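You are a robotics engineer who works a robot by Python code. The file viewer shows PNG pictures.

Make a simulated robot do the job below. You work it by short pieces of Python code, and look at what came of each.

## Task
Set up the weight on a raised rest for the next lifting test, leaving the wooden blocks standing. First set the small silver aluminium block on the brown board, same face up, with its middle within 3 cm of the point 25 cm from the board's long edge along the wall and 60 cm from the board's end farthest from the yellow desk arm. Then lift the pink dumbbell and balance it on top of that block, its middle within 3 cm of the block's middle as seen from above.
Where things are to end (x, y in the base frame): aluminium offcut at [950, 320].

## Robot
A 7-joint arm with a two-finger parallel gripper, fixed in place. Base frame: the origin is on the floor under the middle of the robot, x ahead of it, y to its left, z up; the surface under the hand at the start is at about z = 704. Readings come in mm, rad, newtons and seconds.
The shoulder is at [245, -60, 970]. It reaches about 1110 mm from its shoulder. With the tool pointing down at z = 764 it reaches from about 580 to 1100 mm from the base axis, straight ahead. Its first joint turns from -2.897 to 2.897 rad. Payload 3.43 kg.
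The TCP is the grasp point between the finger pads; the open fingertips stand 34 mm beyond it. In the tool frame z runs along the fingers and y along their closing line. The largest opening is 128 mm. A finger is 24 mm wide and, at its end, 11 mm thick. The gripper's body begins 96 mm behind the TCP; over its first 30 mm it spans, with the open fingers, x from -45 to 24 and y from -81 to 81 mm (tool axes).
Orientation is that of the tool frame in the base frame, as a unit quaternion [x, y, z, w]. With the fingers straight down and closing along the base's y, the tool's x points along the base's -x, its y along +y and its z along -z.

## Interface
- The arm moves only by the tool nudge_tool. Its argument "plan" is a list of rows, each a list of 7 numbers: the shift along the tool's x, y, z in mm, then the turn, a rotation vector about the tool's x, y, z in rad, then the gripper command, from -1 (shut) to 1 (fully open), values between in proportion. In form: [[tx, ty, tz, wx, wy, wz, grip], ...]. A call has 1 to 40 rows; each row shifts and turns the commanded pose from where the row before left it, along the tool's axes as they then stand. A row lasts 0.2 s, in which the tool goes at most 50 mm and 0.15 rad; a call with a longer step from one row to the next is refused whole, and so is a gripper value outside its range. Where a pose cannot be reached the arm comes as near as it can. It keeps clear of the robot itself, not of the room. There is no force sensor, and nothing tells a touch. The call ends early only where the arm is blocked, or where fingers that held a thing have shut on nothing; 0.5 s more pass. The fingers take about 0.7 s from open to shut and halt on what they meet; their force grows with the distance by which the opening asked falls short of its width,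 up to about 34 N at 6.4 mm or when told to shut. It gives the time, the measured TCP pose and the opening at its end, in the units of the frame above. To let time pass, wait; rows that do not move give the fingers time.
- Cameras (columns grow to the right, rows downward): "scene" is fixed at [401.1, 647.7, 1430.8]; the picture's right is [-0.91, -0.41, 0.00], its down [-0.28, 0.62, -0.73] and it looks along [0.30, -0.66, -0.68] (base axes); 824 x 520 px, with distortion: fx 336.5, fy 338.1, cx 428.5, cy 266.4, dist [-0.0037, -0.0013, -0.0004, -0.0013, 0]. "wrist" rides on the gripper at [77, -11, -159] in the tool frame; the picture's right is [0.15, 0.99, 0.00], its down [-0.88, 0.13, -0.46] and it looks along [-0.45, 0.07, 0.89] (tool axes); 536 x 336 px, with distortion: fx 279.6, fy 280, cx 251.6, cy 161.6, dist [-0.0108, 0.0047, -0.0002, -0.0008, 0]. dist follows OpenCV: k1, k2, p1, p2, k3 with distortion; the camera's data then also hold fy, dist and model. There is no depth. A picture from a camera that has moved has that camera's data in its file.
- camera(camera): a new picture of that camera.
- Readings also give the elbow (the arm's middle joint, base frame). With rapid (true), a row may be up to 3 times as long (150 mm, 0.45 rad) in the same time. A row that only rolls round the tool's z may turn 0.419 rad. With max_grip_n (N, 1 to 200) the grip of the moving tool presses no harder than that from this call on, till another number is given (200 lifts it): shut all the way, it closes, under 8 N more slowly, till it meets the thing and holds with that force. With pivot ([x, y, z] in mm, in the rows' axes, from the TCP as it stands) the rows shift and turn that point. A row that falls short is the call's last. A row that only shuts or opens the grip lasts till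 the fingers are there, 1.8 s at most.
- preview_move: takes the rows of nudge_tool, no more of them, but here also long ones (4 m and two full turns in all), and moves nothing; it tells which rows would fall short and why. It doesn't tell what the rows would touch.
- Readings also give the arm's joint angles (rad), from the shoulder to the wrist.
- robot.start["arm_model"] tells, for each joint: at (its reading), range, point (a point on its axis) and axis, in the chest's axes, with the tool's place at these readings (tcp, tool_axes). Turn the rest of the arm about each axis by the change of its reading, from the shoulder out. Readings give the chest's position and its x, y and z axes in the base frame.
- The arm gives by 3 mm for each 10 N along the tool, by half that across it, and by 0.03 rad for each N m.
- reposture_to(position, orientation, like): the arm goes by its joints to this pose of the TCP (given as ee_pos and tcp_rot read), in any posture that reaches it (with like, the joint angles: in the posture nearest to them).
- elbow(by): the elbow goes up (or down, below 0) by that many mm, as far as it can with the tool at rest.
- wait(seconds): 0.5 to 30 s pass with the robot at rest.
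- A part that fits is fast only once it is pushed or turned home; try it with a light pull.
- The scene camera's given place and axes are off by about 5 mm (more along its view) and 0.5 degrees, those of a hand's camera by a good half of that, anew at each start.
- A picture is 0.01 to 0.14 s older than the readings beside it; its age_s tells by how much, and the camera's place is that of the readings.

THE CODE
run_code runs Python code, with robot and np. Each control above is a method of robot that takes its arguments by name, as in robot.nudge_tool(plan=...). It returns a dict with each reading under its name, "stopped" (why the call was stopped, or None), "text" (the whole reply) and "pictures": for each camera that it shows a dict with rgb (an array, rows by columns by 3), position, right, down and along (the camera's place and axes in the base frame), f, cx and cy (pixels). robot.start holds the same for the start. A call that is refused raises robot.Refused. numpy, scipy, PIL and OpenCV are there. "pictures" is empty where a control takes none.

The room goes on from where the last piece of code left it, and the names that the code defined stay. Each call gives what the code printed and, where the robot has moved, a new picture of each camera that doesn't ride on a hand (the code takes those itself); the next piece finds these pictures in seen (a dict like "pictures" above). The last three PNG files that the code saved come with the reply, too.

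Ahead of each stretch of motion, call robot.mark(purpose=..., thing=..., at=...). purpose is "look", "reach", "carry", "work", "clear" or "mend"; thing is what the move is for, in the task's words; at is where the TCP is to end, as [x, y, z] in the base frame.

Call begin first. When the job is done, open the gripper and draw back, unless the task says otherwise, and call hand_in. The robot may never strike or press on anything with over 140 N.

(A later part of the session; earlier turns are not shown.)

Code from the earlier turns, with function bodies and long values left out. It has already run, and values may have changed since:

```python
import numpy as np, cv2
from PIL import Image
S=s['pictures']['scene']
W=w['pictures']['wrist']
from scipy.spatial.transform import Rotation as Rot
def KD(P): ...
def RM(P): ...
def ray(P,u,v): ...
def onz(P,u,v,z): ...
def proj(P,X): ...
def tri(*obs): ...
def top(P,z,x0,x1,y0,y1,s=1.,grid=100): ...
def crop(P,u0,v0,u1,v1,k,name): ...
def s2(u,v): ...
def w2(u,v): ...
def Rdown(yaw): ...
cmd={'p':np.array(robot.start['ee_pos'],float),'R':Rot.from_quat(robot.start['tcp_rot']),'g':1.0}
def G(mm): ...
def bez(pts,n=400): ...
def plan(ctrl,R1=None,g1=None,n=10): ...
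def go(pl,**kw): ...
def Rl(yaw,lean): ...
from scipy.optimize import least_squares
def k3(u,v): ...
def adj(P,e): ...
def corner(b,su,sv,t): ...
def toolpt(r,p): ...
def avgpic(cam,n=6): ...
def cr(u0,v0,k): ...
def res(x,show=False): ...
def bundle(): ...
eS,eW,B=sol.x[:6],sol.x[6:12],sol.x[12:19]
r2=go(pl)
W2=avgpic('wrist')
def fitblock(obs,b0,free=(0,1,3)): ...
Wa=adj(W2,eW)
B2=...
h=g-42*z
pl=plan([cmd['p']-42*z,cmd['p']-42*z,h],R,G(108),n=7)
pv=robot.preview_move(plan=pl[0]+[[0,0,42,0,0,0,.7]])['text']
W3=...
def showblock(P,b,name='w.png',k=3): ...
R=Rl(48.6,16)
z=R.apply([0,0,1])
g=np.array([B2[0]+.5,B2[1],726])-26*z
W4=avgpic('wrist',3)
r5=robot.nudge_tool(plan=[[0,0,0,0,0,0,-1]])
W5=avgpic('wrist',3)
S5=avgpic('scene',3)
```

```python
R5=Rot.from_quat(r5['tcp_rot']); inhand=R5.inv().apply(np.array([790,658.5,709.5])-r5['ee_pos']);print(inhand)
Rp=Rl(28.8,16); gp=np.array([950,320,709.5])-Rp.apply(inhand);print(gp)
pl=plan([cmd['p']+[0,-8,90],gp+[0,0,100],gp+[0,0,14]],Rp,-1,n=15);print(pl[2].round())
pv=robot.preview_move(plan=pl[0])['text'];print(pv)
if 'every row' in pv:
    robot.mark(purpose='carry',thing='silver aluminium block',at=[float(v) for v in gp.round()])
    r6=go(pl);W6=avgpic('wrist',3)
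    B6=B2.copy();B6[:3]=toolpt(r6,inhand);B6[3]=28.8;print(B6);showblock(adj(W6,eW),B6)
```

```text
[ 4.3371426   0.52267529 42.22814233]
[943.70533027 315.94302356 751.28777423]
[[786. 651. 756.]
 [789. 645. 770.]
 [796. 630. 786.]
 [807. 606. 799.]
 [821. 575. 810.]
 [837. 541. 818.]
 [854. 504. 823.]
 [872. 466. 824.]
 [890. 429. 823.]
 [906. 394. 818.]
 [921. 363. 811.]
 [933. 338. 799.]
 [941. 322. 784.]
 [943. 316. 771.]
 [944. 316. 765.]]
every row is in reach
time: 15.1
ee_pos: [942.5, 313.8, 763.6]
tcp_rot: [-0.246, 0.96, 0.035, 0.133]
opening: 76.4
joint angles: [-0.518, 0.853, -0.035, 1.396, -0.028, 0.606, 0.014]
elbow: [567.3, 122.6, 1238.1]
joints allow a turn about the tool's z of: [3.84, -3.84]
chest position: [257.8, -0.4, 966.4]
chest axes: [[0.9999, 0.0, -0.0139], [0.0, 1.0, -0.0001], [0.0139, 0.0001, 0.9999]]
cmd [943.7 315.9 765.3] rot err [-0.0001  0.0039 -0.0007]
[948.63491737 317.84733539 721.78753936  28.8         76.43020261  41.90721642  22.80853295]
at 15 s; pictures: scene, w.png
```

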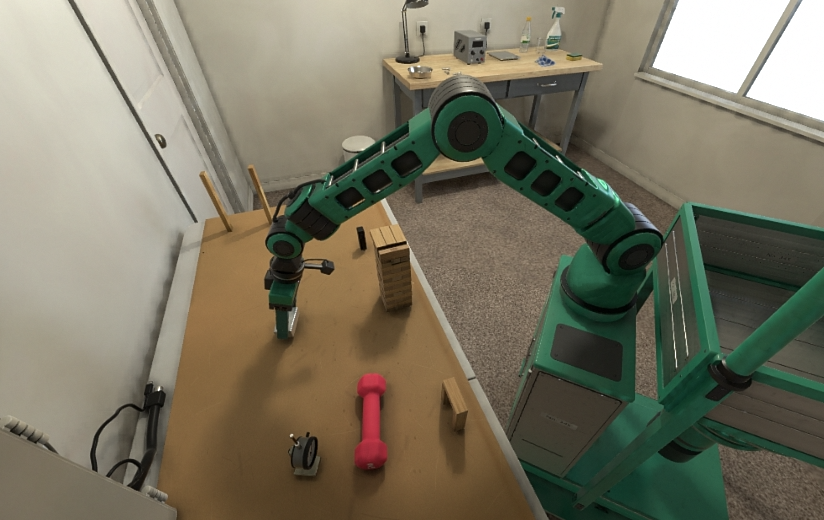

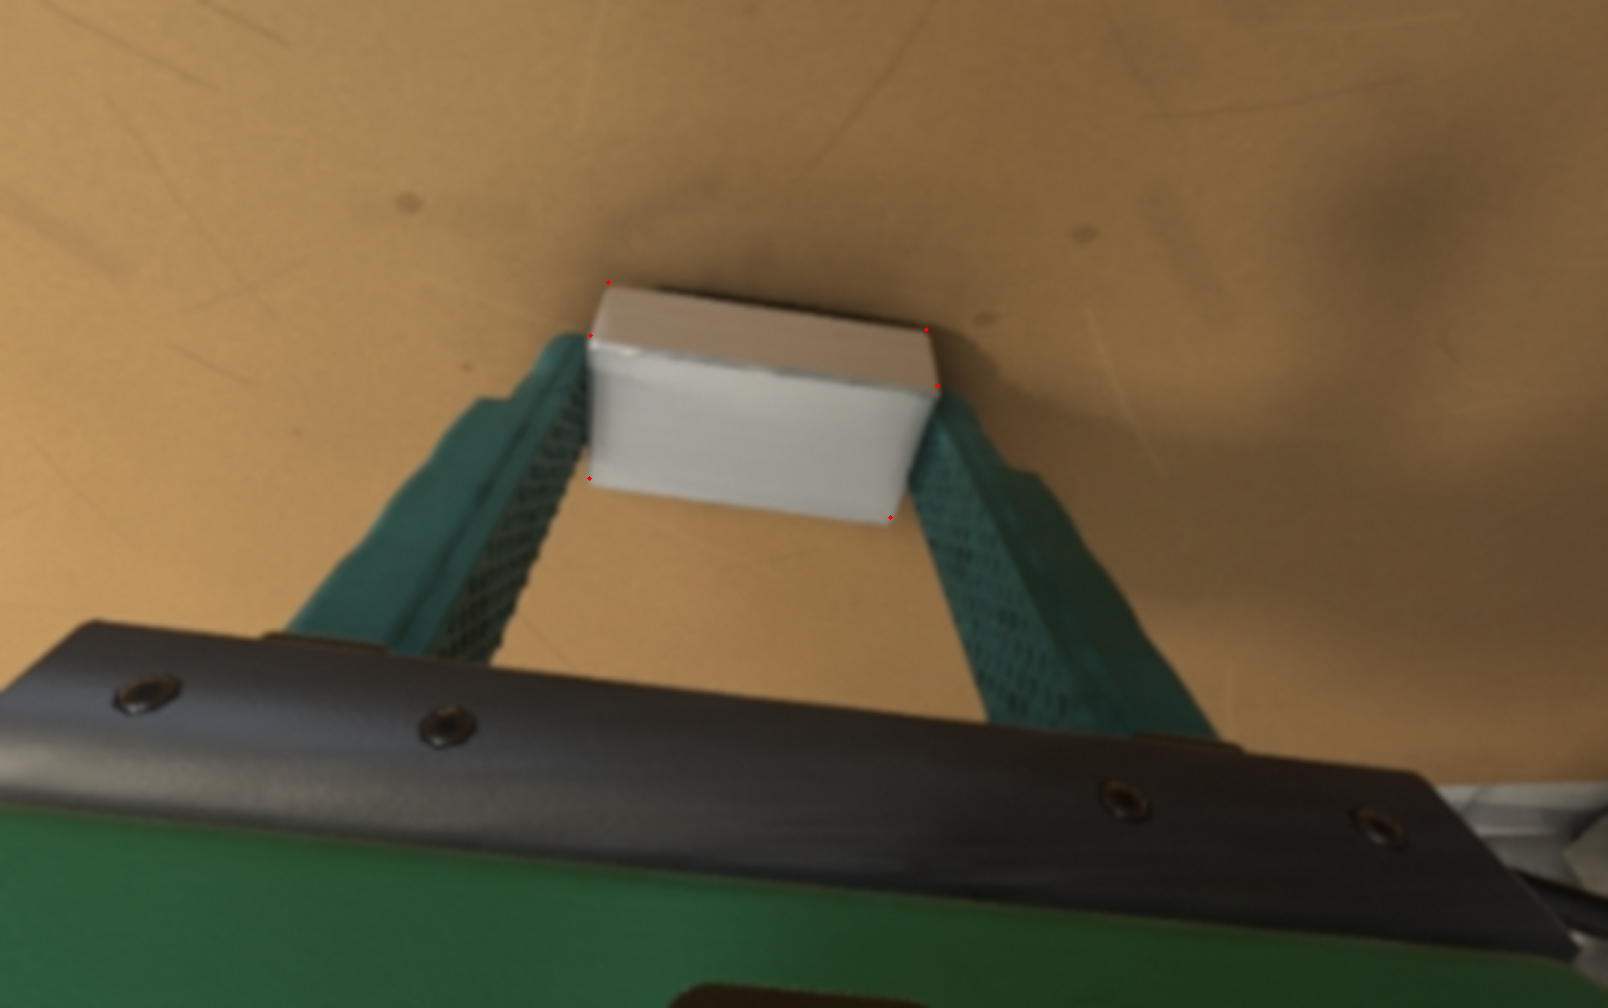

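```python
cmd['p']=np.array(r6['ee_pos'],float)
r7=go(plan([gp+[0,0,-0.8]],Rp,-1,n=4))
robot.mark(purpose='clear',thing='silver aluminium block',at=[float(v) for v in gp.round()])
r8=robot.nudge_tool(plan=[[0,0,0,0,0,0,G(98)]]);cmd['g']=G(98);print(r8['ee_pos'],r8['opening'])
W8=avgpic('wrist',3);S8=avgpic('scene',6)
B8=B2.copy();B8[:4]=[950,320,709.5,28.8];showblock(adj(W8,eW),B8)
def pink(P):
    a=P['rgb'].astype(float);return (a[...,0]-2*a[...,1]+a[...,2])/(a.sum(2)+30)
def outline(P,box,th=0.24,k=4):
    u0,v0,u1,v1=box;m=cv2.resize(pink(P)[v0:v1,u0:u1],None,fx=k,fy=k,interpolation=cv2.INTER_CUBIC)>th
    cs,_=cv2.findContours(m.astype('u1'),cv2.RETR_EXTERNAL,cv2.CHAIN_APPROX_NONE)
    c=np.concatenate([c[:,0] for c in cs if len(c)>150]);return (c+.5)/k-.5+[u0,v0]
oS=outline(S8,(330,350,420,500))[::4];oS0=outline(S,(330,350,420,500))[::4];print(oS.mean(0),oS0.mean(0))
oW=outline(W,(370,100,530,200))[::4];oW=oW[~((oW[:,0]<410)&(oW[:,1]>159))]
# dumbbell model: x,y,z,heading,pitch,roll, handle r, a0,a1,a2,a3, head apothem, end r
def dsdf(X,d):
    Rm=Rot.from_euler('ZYX',d[3:6],degrees=True).as_matrix();L=(X-d[:3])@Rm
    a=np.abs(L[...,0]);r=np.hypot(L[...,1],L[...,2]);rh,a0,a1,a2,a3,ap,re=d[6:13];rc=ap*1.13
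    hx=np.maximum(np.abs(L[...,2]),np.abs(L[...,2])*.5+np.abs(L[...,1])*.866)-ap
    c1=((r-rh)*(a1-a0)-(a-a0)*(rc-rh))/np.hypot(a1-a0,rc-rh);c2=((r-re)*(a3-a2)+(a-a3)*(rc-re))/np.hypot(a3-a2,rc-re)
    head=np.max([hx,r-rc,c1,c2,a-a3],0);return np.minimum(head,np.maximum(r-rh,a-a2))
def silres(P,o,d):
    K,D=KD(P);x=cv2.undistortPoints(o[:,None].astype(float),K,D)[:,0];dr=np.c_[x,np.ones(len(x))]@RM(P);dr/=np.linalg.norm(dr,axis=1)[:,None]
    t0=dr@(d[:3]-P['position']);t=t0[:,None]+np.arange(-110,110,.5)[None]
    return dsdf(P['position']+dr[:,None]*t[...,None],d).min(1)
d0=np.array([628,436,737,118.8,0,0,17.5,45,55,80,92,27.5,18.]);fr=[0,1,2,3,6,7,8,9,10,11]
def f(x):
    d=d0.copy();d[fr]=x;return np.r_[silres(adj(S8,eS),oS,d),silres(adj(W,eW),oW,d)]
s=least_squares(f,d0[fr],loss='soft_l1',diff_step=1e-4);D0=d0.copy();D0[fr]=s.x;print(D0.round(1),s.fun.std())
```

```text
time: 16.1
ee_pos: [943.3, 316.2, 750.9]
tcp_rot: [-0.246, 0.959, 0.034, 0.134]
opening: 76.4
joint angles: [-0.52, 0.873, -0.033, 1.393, -0.023, 0.588, 0.016]
elbow: [571.5, 125.4, 1233.6]
joints allow a turn about the tool's z of: [3.84, -3.84]
chest position: [257.8, -0.5, 966.4]
chest axes: [[0.9999, 0.0, -0.0138], [0.0, 1.0, 0.0], [0.0138, 0.0, 0.9999]]
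cmd [943.7 315.9 750.5] rot err [-0.0015  0.0012 -0.0005]
[943.4, 316.4, 750.6] 98.7
[370.64116379 423.16163793] [370.60139485 423.24409871]
[626.6 435.7 735.6 121.1   0.    0.   17.5  43.3  57.3  80.   88.4  26.7  18. ] 1.3353021099584692
at 17 s; pictures: scene, w.png
```

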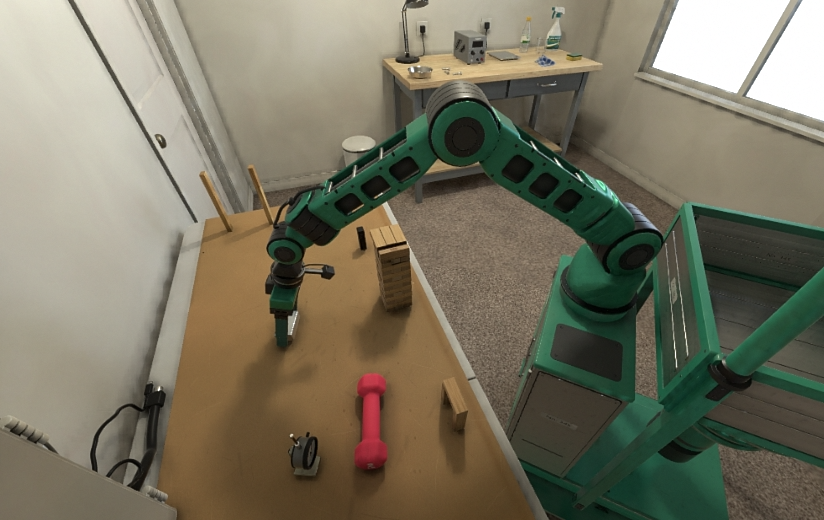

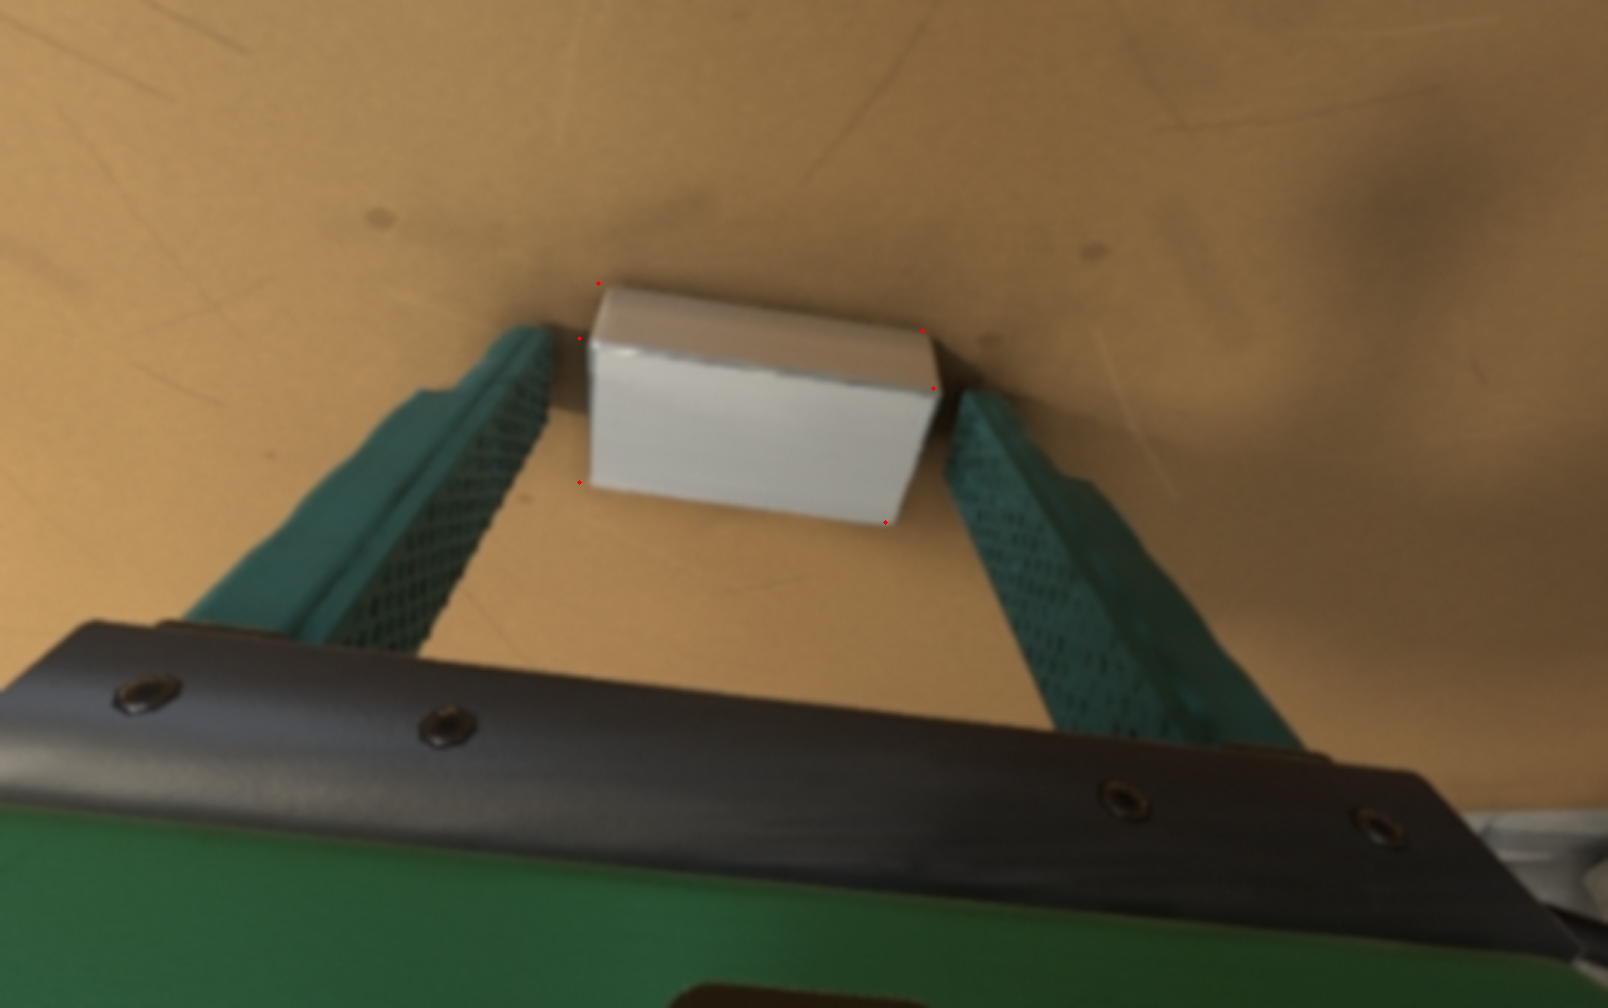

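```python
B8=fitblock([(adj(W8,eW),c,k3(*p)) for c,p in [((-1,-1,0),(608,286)),((-1,-1,1),(589,341)),((-1,1,1),(590,485)),((1,-1,0),(930,333)),((1,-1,1),(942,392)),((1,1,1),(893,525))]],B8)
Rd=Rdown(-59);hd=np.array([626.6,435.7,825.])
pl=plan([cmd['p']+[-12,-7,140],hd+[30,-15,90],hd],Rd,G(90),n=17);print(pl[2].round(),np.abs(np.array(pl[0])).max(0))
pv=robot.preview_move(plan=pl[0]+[[0,0,34,0,0,0,.4]]*2)['text'];print(pv)
if 'every row' in pv:
    robot.mark(purpose='reach',thing='pink dumbbell',at=[627,436,758])
    r9=go(pl);W9=avgpic('wrist',4);S9=avgpic('scene',4);crop(W9,0,0,536,336,3,'w.png')
```

```text
block [949.4 322.3 709.5  28.8  76.4  41.9  22.8] res [-0.   0.2  0.2  0.1 -0.5 -0.1  0.1  0.2  0.  -0.2  0.2 -0.2]
[[943. 316. 755.]
 [941. 316. 766.]
 [935. 317. 784.]
 [923. 320. 804.]
 [905. 326. 825.]
 [880. 334. 843.]
 [851. 345. 858.]
 [818. 357. 868.]
 [785. 370. 875.]
 [751. 384. 878.]
 [719. 397. 877.]
 [690. 408. 872.]
 [665. 419. 863.]
 [646. 427. 851.]
 [634. 432. 839.]
 [628. 435. 829.]
 [627. 436. 825.]] [35.32696262 13.7191566  23.59676612  0.01884685  0.01958477  0.13410231  0.53000331]
every row is in reach
time: 20.7
ee_pos: [624.8, 438.0, 826.8]
tcp_rot: [0.493, 0.87, 0.0, 0.001]
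opening: 89.5
joint angles: [-0.632, 0.649, 0.525, 1.698, 0.471, 0.799, 1.745]
elbow: [478.9, 135.9, 1310.9]
joints allow a turn about the tool's z of: [1.571, -5.411]
chest position: [257.7, -0.4, 966.4]
chest axes: [[0.9999, 0.0, -0.0137], [0.0, 1.0, -0.0001], [0.0137, 0.0001, 0.9999]]
cmd [626.6 435.7 825. ] rot err [-0.001  -0.0017 -0.0014]
at 21 s; pictures: scene, w.png
```

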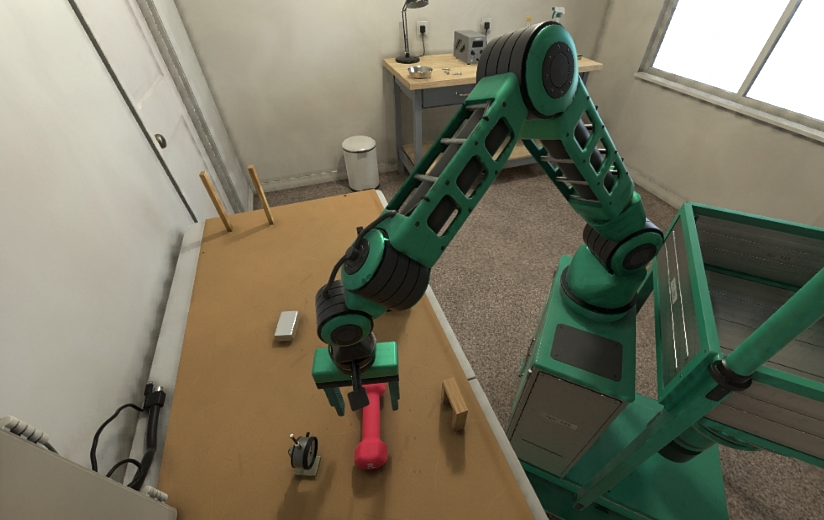

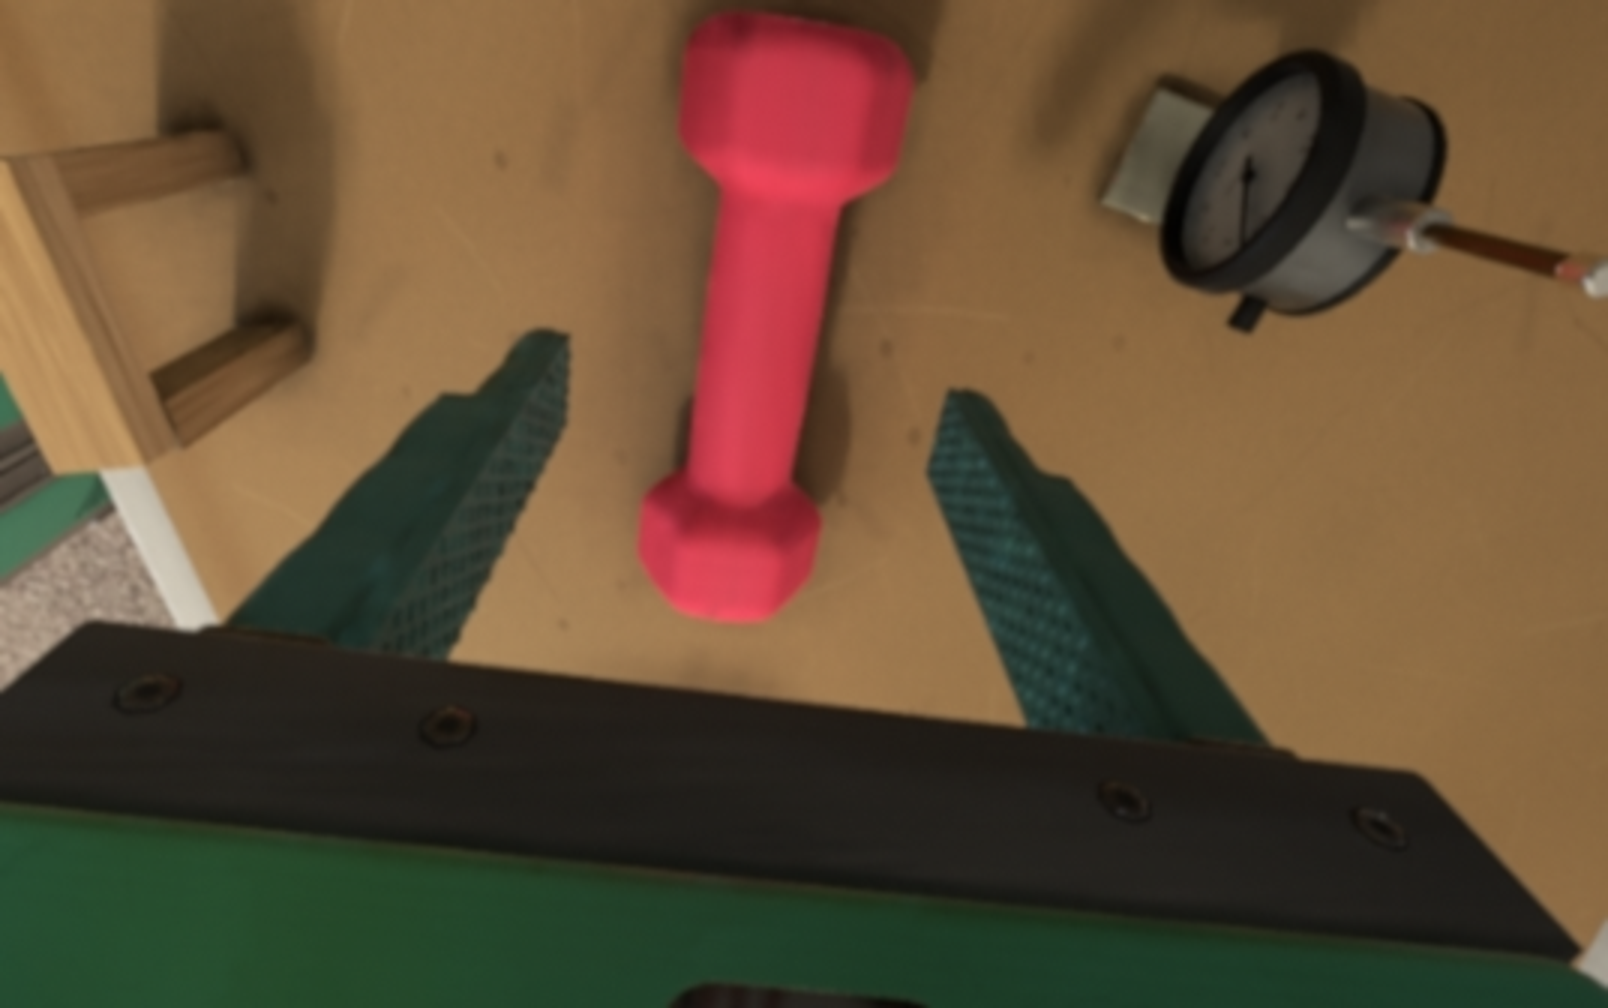

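```python
def pinkl(P):
    a=P['rgb'].astype(float);return a[...,0]-2*a[...,1]+a[...,2]
print(pink(W9)[100,225:285].round(2));print(pink(S8)[420,358:385].round(2))
o9=outline(W9,(190,0,330,215),th=.19)[::8]
oS=outline(S8,(330,350,420,500),th=.2)[::5];oW=outline(W,(370,100,530,200),th=.19)[::5];oW=oW[~((oW[:,0]<412)&(oW[:,1]>158))]
def fitD(views,d0,fr):
    def f(x):
        d=d0.copy();d[fr]=x;return np.r_[np.concatenate([w*silres(P,o,d) for P,o,w in views]),(x-d0[fr])*.05]
    def J(x):
        f0=f(x);return np.array([(f(x+.2*e)-f0)/.2 for e in np.eye(len(x))]).T
    s=least_squares(f,d0[fr],jac=J,loss='soft_l1',max_nfev=25);d=d0.copy();d[fr]=s.x;print(d.round(1),[silres(P,o,d).std().round(2) for P,o,w in views]);return d
D1=fitD([(adj(W9,eW),o9,1),(adj(S8,eS),oS,.4),(adj(W,eW),oW,.4)],D0,[0,1,2,3,6,7,8,9,10,11,12])
d=D1.copy();d[2]=709.8+d[11]
D2=fitD([(adj(W9,eW),o9,1)],d,[0,1,3,6,7,8,9,11])
print(silres(adj(W9,eW),o9,D2).round(1)[::3])
print(W9['position'],toolpt(r9,[77,-11,-159]))
```

```text
[0.   0.01 0.01 0.01 0.01 0.   0.01 0.02 0.05 0.13 0.24 0.34 0.41 0.43 0.44 0.43 0.44 0.43 0.43 0.42 0.43 0.43 0.42 0.42 0.42 0.42 0.42 0.42 0.42 0.42 0.42
 0.42 0.42 0.42 0.43 0.43 0.43 0.43 0.42 0.43 0.44 0.44 0.44 0.44 0.44 0.44 0.44 0.42 0.38 0.31 0.21 0.11 0.05 0.03 0.02 0.01 0.   0.   0.   0.01]
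[-0.    0.    0.02  0.13  0.27  0.36  0.42  0.43  0.43  0.42  0.42  0.42  0.41  0.41  0.41  0.42  0.42  0.42  0.42  0.42  0.39  0.3   0.16  0.04 -0.01 -0.01
 -0.  ]
[628.  435.4 734.5 121.1   0.    0.   18.1  44.2  57.2  82.3  88.5  27.2  19.9] [np.float64(0.45), np.float64(1.81), np.float64(0.84)]
[628.  435.5 737.  121.1   0.    0.   17.8  44.4  56.6  80.8  88.5  26.9  19.9] [np.float64(0.41)]
[ 0.   1.   0.2  0.2  0.5  0.5  0.4  0.4  0.1  0.6 -0.2 -0.2 -0.6 -0.6 -0.3 -0.3 -0.3 -0.2 -0.2 -0.2 -0.2 -0.4 -0.3  0.4  0.7  0.2  0.6 -0.8 -0.2  0.5  0.5
  0.4 -0.7 -0.9 -0.6  0.4  0.   0.1  0.2  0.3 -0.8 -1.4 -0.9 -0.3 -0.3 -0.3 -0.2  0.2  0.4  0.   0.1  0.3  0.4  0.3  0.2  0.1  0.2  0.3  0.2  0.1  0.  -0.3
 -0.2  0.  -0.1  0.3 -0.1 -0.1 -0.1 -0.1  0.1 -0.7  0.6  0.3 -0.3 -0.2  0.  -0.  -0.   0.  -0.  -0.3 -0.1]
[574.9 497.1 984.6] [575.51840592 498.55956998 985.65484874]
at 21 s; pictures: none, as the robot has not moved
```

```python
cmd['p']=np.array(r9['ee_pos'],float)
r10=go(plan([[628,435.8,758]],Rd,G(76),n=6));W10=avgpic('wrist',4);crop(W10,0,0,536,336,3,'w.png')
o10=outline(W10,(150,0,380,235),th=.21)[::8];o10=o10[(o10[:,1]>2)&(o10[:,1]<222)]
D3=fitD([(adj(W10,eW),o10,1)],D2,[0,1,2,3])
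print('in tool',Rot.from_quat(r10['tcp_rot']).inv().apply(D3[:3]-r10['ee_pos']),W10['position']-toolpt(r10,[77,-11,-159]))
```

```text
time: 22.4
ee_pos: [628.5, 434.2, 756.3]
tcp_rot: [0.494, 0.869, 0.001, 0.003]
opening: 76.5
joint angles: [-0.634, 0.747, 0.51, 1.73, 0.457, 0.668, 1.754]
elbow: [505.2, 155.1, 1278.3]
joints allow a turn about the tool's z of: [1.396, -5.236]
chest position: [257.7, -0.4, 966.4]
chest axes: [[0.9999, 0.0, -0.0138], [0.0, 1.0, -0.0001], [0.0138, 0.0001, 0.9999]]
cmd [628.  435.8 758. ] rot err [-0.0012 -0.0062 -0.0041]
[629.1 435.5 735.8 121.1   0.    0.   17.8  44.4  56.6  80.8  88.5  26.9  19.9] [np.float64(0.39)]
in tool [ 0.94478054  1.09998131 20.49349032] [ 0.82586491 -0.93113679  0.08060582]
at 22 s; pictures: scene, w.png
```

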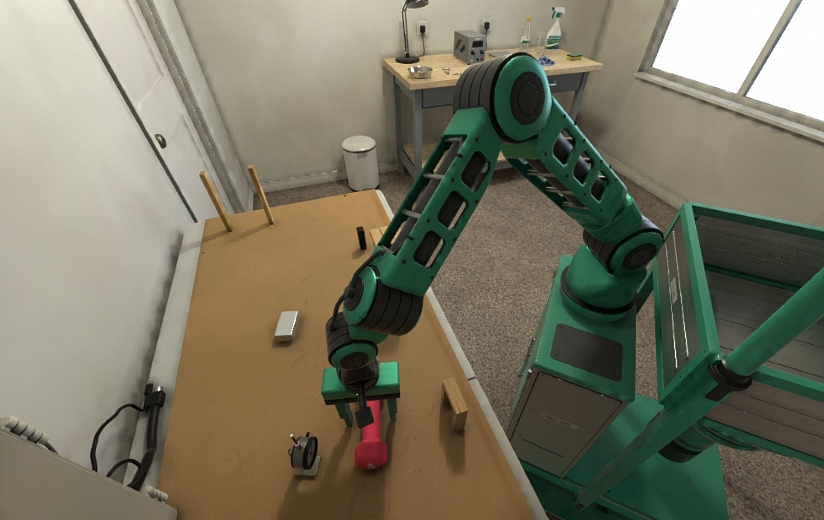

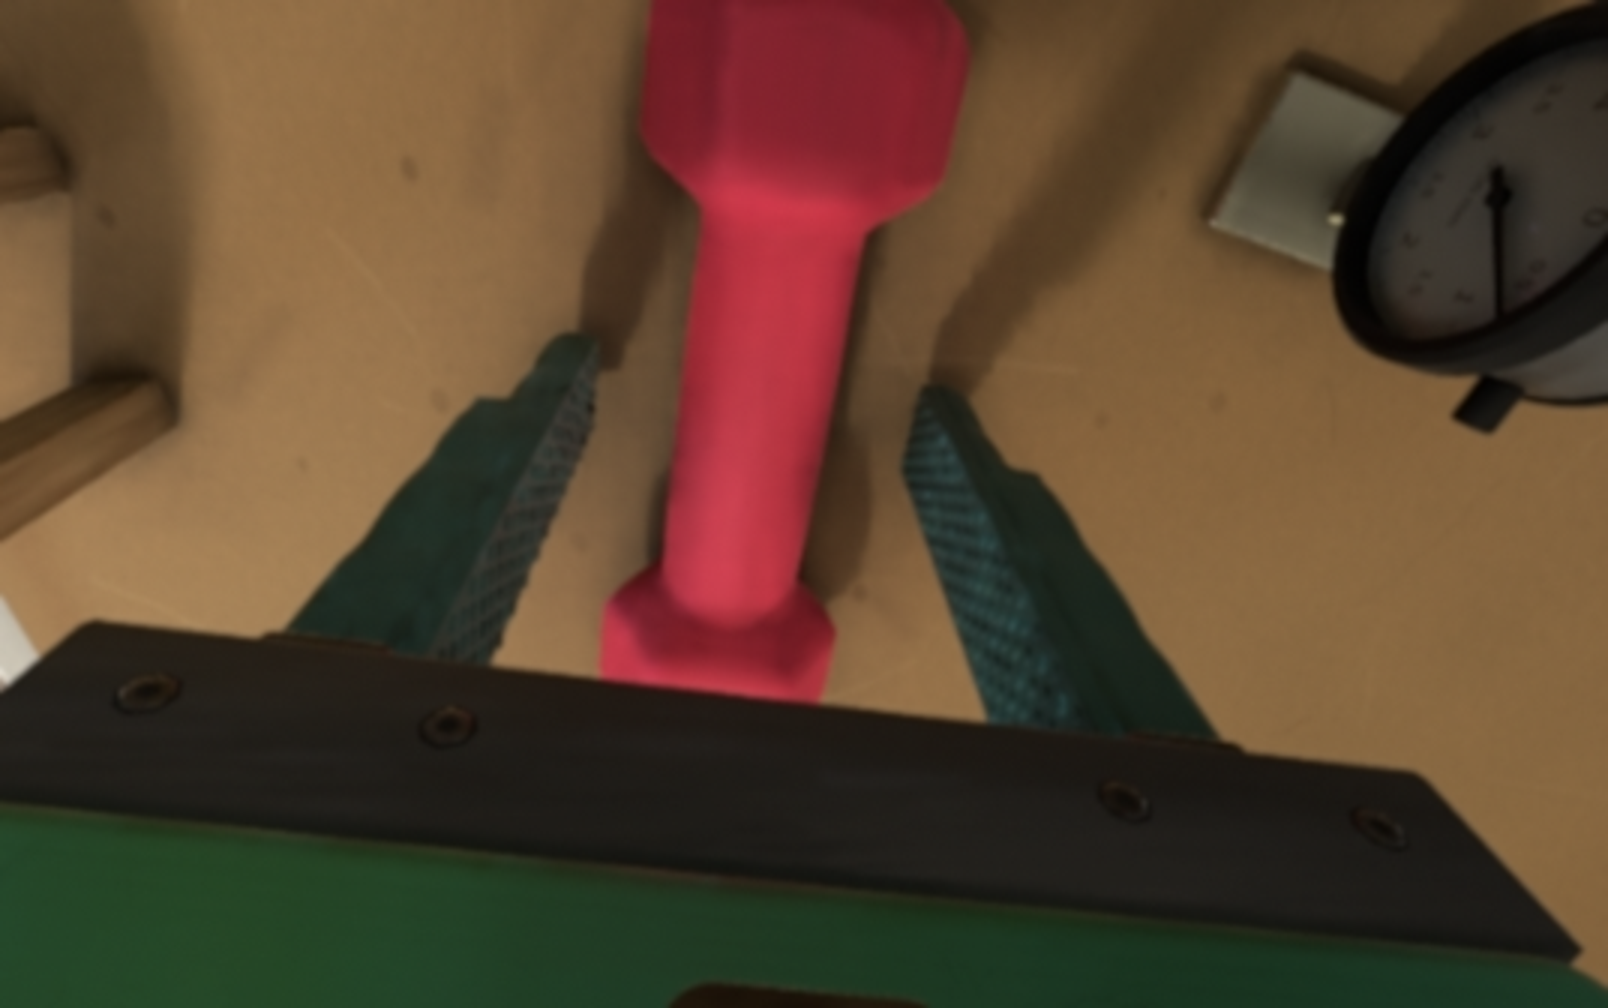

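```python
r11=robot.nudge_tool(plan=[[0,0,0,0,0,0,-1]]);cmd['g']=-1;print(r11['text'])
W11=avgpic('wrist',4);crop(W11,0,0,536,336,3,'w.png')
def heldoutline(P):
    o=outline(P,(150,0,380,235),th=.21)[::6];return o[(o[:,1]>2)&(o[:,1]<222)&~((o[:,1]>108)&(o[:,1]<222))|((o[:,1]>190)&(o[:,1]<190))]
```

```text
time: 23.5
ee_pos: [628.0, 433.9, 756.5]
tcp_rot: [0.493, 0.87, -0.002, 0.001]
opening: 33.3
joint angles: [-0.632, 0.747, 0.51, 1.728, 0.457, 0.674, 1.752]
elbow: [505.2, 155.1, 1278.3]
joints allow a turn about the tool's z of: [1.396, -5.236]
chest position: [257.7, -0.5, 966.5]
chest axes: [[0.9999, 0.0, -0.0137], [0.0, 1.0, 0.0], [0.0137, 0.0, 0.9999]]
at 24 s; pictures: scene, w.png
```

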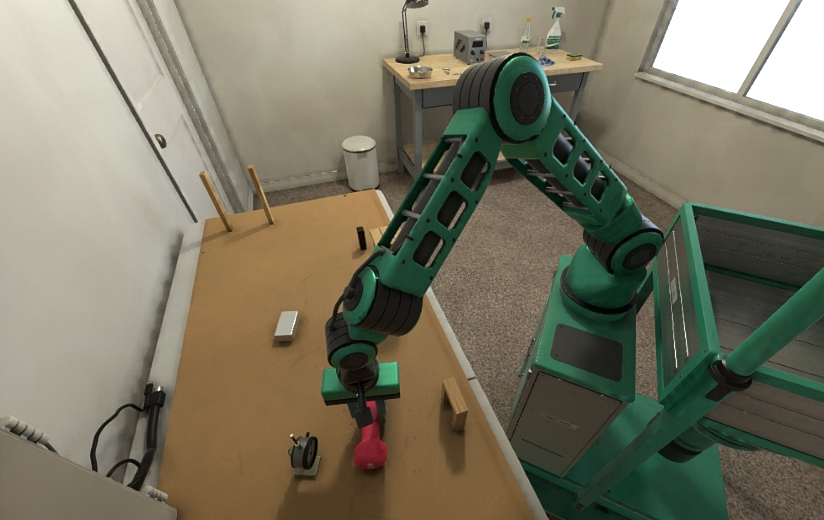

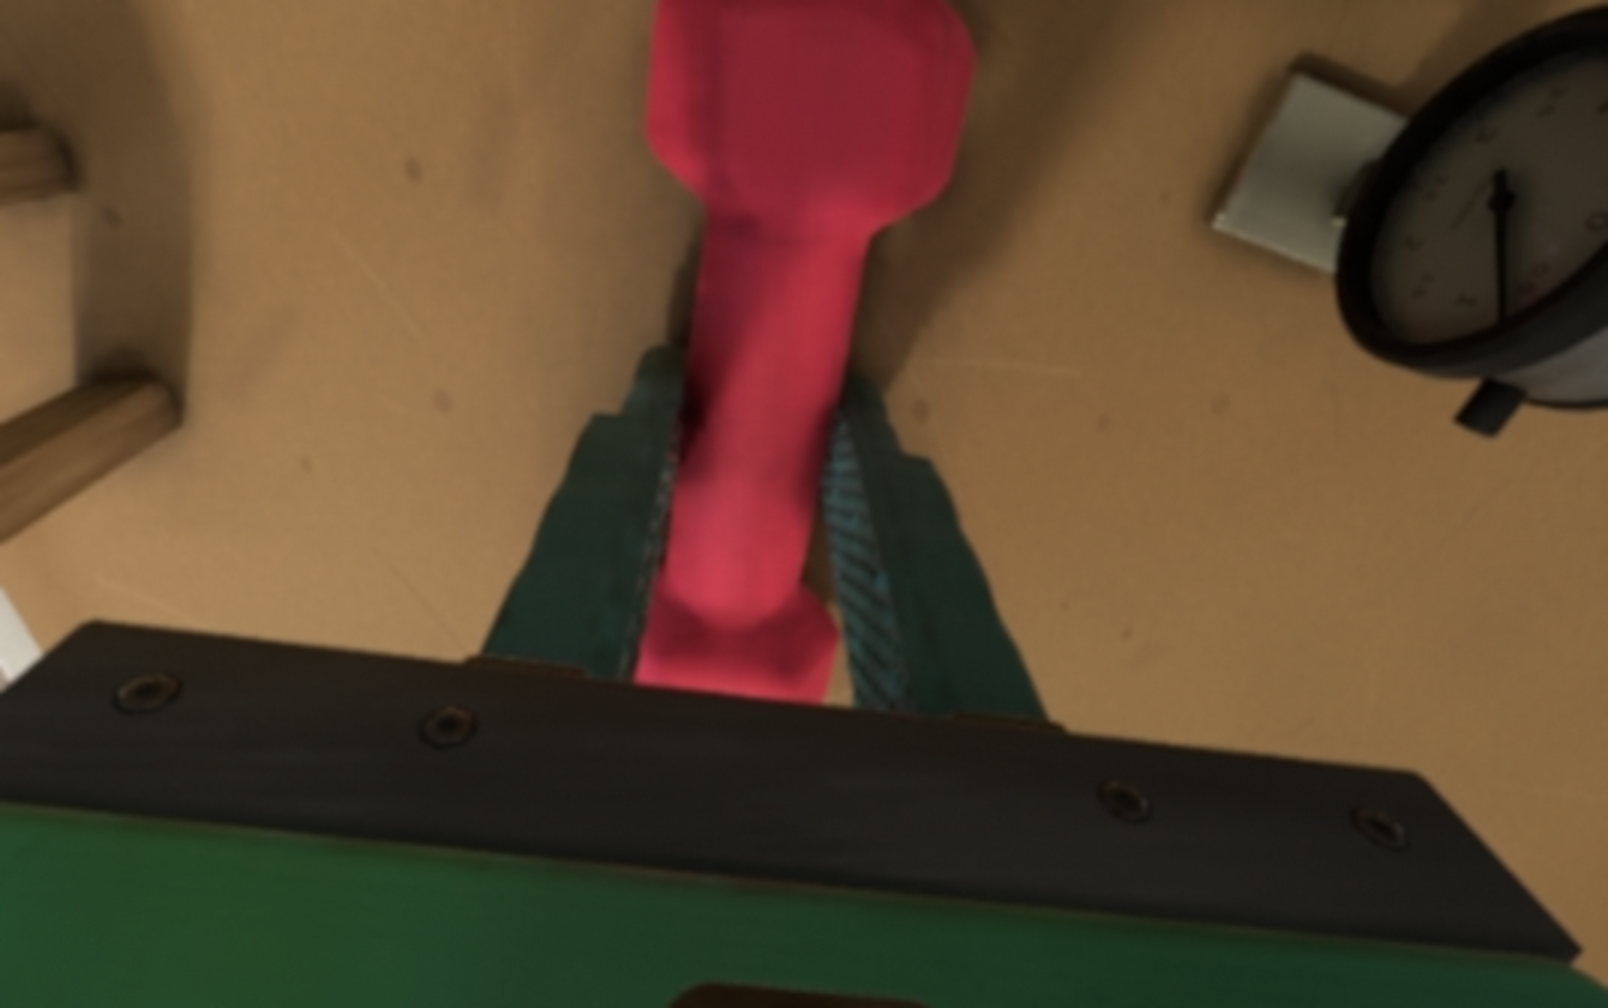

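```python
cmd['p']=np.array(r11['ee_pos'],float)
Rf=Rdown(28.8);gf=np.array([949.6,322.,770.5])
pl=plan([cmd['p']+[5,-15,110],gf+[-60,-5,85],gf+[0,0,22]],Rf,-1,n=20)
tt=np.arange(1,21)/20;ss=tt*tt*(3-2*tt);cl=[]
for p,si in zip(pl[2],ss):
    a=np.radians(121+87.8*si);ax=np.array([np.cos(a),np.sin(a)]);pts=p[:2]+np.linspace(-75,75,9)[:,None]*ax
    cl.append([np.linalg.norm(pts-[680,547],axis=1).min()-68,np.linalg.norm(pts-[747,118],axis=1).min()-33-58])
print(pl[2].round(),np.min(cl,0))
pv=robot.preview_move(plan=pl[0])['text'];print(pv)
if 'every row' in pv and np.min(cl)>20:
    robot.mark(purpose='carry',thing='pink dumbbell',at=[950,322,770])
    r12=go(pl);W12=avgpic('wrist',4);S12=avgpic('scene',6);showblock(adj(W12,eW),B8);crop(S12,230,270,350,370,10,'a.png')
```

```text
[[628. 433. 759.]
 [629. 432. 767.]
 [633. 429. 779.]
 [641. 424. 793.]
 [655. 417. 806.]
 [673. 409. 818.]
 [695. 399. 827.]
 [719. 389. 833.]
 [745. 379. 838.]
 [772. 369. 840.]
 [800. 359. 839.]
 [827. 350. 837.]
 [852. 342. 834.]
 [876. 335. 829.]
 [898. 329. 822.]
 [916. 325. 815.]
 [931. 323. 807.]
 [942. 322. 800.]
 [948. 322. 794.]
 [950. 322. 792.]] [ 35.79982591 116.02919443]
every row is in reach
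time: 28.0
ee_pos: [950.7, 323.7, 793.8]
tcp_rot: [-0.249, 0.968, 0.002, 0.0]
opening: 33.4
joint angles: [-0.515, 0.991, -0.035, 1.0, -0.065, 1.138, 0.051]
elbow: [598.6, 136.2, 1186.9]
joints allow a turn about the tool's z of: [4.189, -4.189]
chest position: [258.1, -0.4, 966.4]
chest axes: [[0.9999, 0.0, -0.0142], [0.0, 1.0, -0.0001], [0.0142, 0.0001, 0.9999]]
cmd [949.6 322.  792.5] rot err [0.0039 0.001  0.0009]
at 28 s; pictures: scene, w.png, a.png
```

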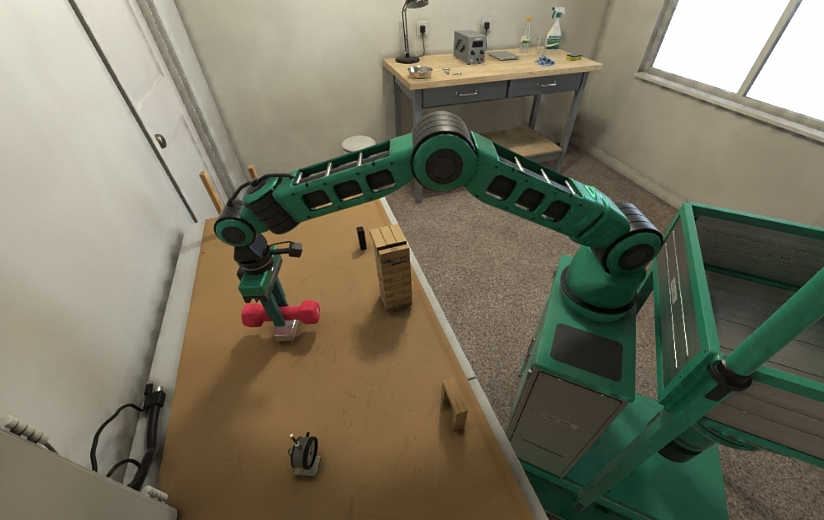

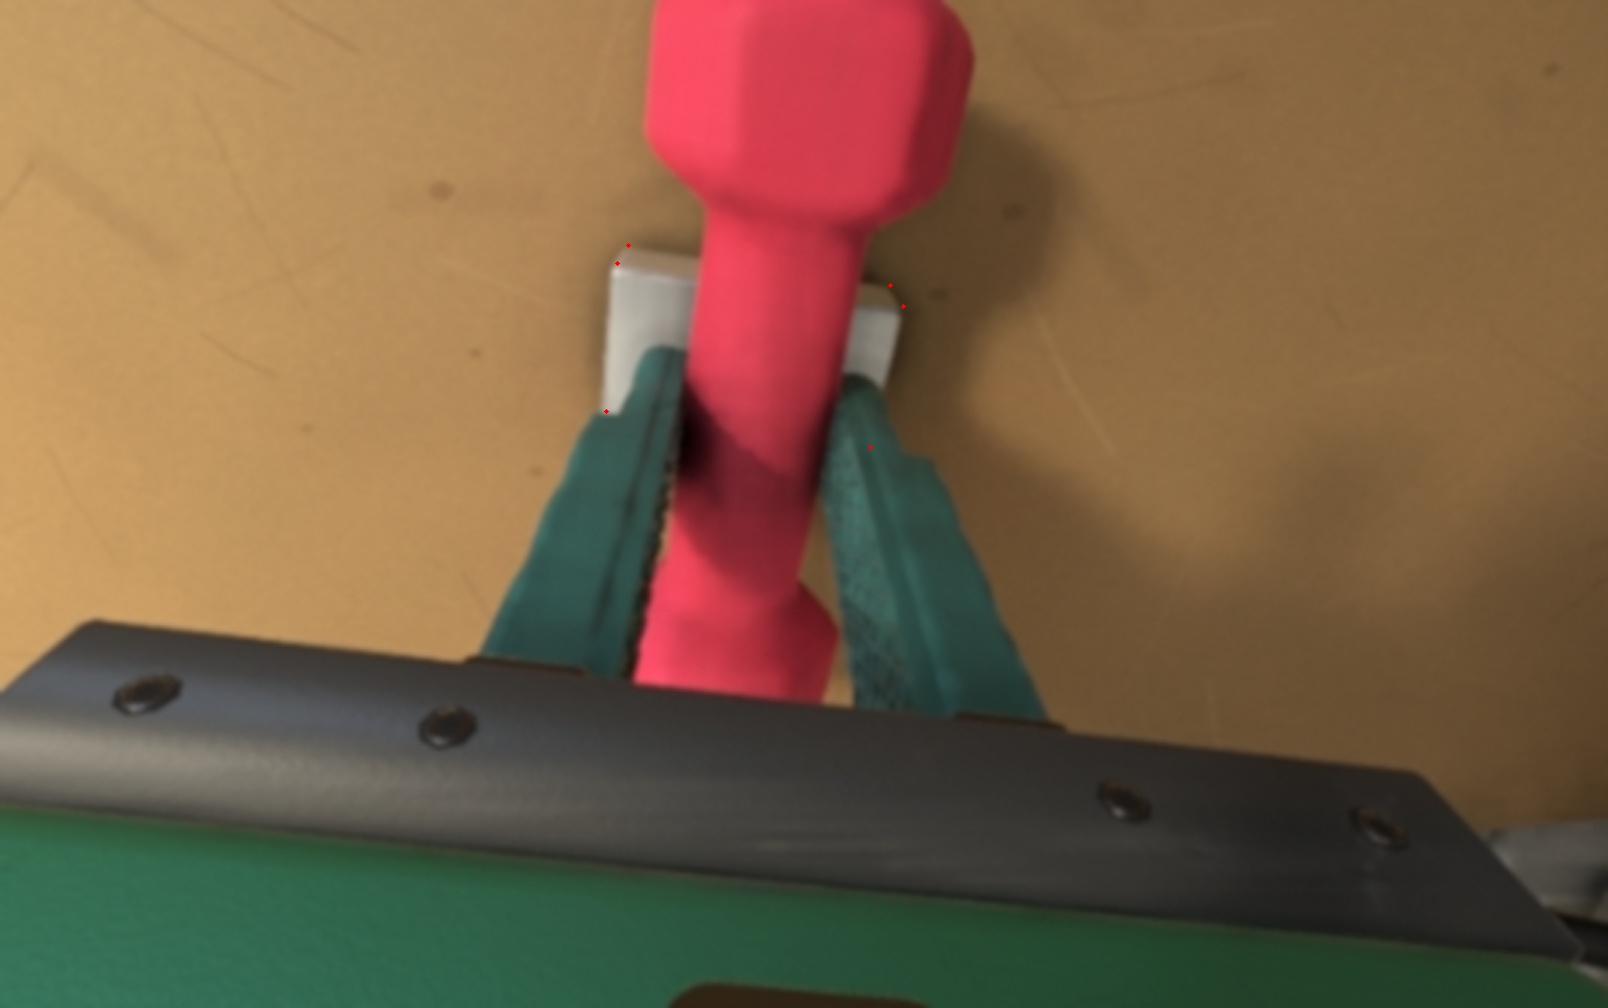

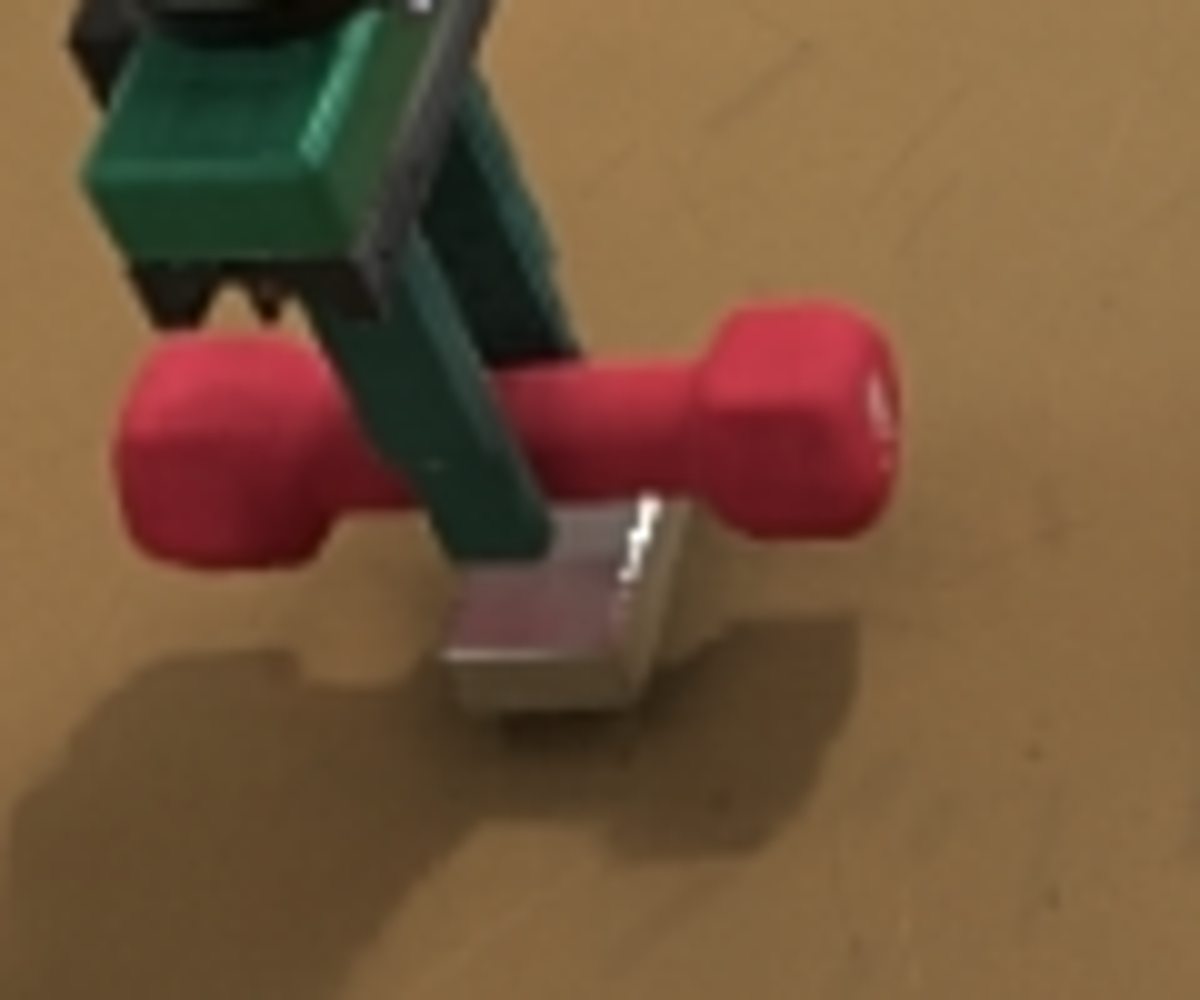

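```python
print(W12['position'],toolpt(r12,[77,-11,-159]))
cmd['p']=np.array(r12['ee_pos'],float)
r13=go(plan([[950.2,321.8,769.3]],Rf,-1,n=8));W13=avgpic('wrist',4);S13=avgpic('scene',6);showblock(adj(W13,eW),B8);crop(S13,230,270,350,370,10,'a.png')
print(W13['position'],toolpt(r13,[77,-11,-159]))
```

```text
[888.9 275.3 953.2] [888.72381012 276.29418395 952.67932683]
time: 29.8
ee_pos: [949.1, 320.6, 771.2]
tcp_rot: [-0.249, 0.968, 0.002, 0.0]
opening: 33.4
joint angles: [-0.511, 1.009, -0.037, 1.021, -0.065, 1.098, 0.049]
elbow: [598.2, 138.1, 1179.4]
joints allow a turn about the tool's z of: [4.189, -4.189]
chest position: [257.6, -0.5, 966.5]
chest axes: [[0.9999, 0.0, -0.0136], [0.0, 1.0, 0.0], [0.0136, 0.0, 0.9999]]
cmd [950.2 321.8 769.3] rot err [0.0039 0.001  0.0009]
[888.  271.3 930.8] [887.12381012 273.19418395 930.07932683]
at 30 s; pictures: scene, w.png, a.png
```

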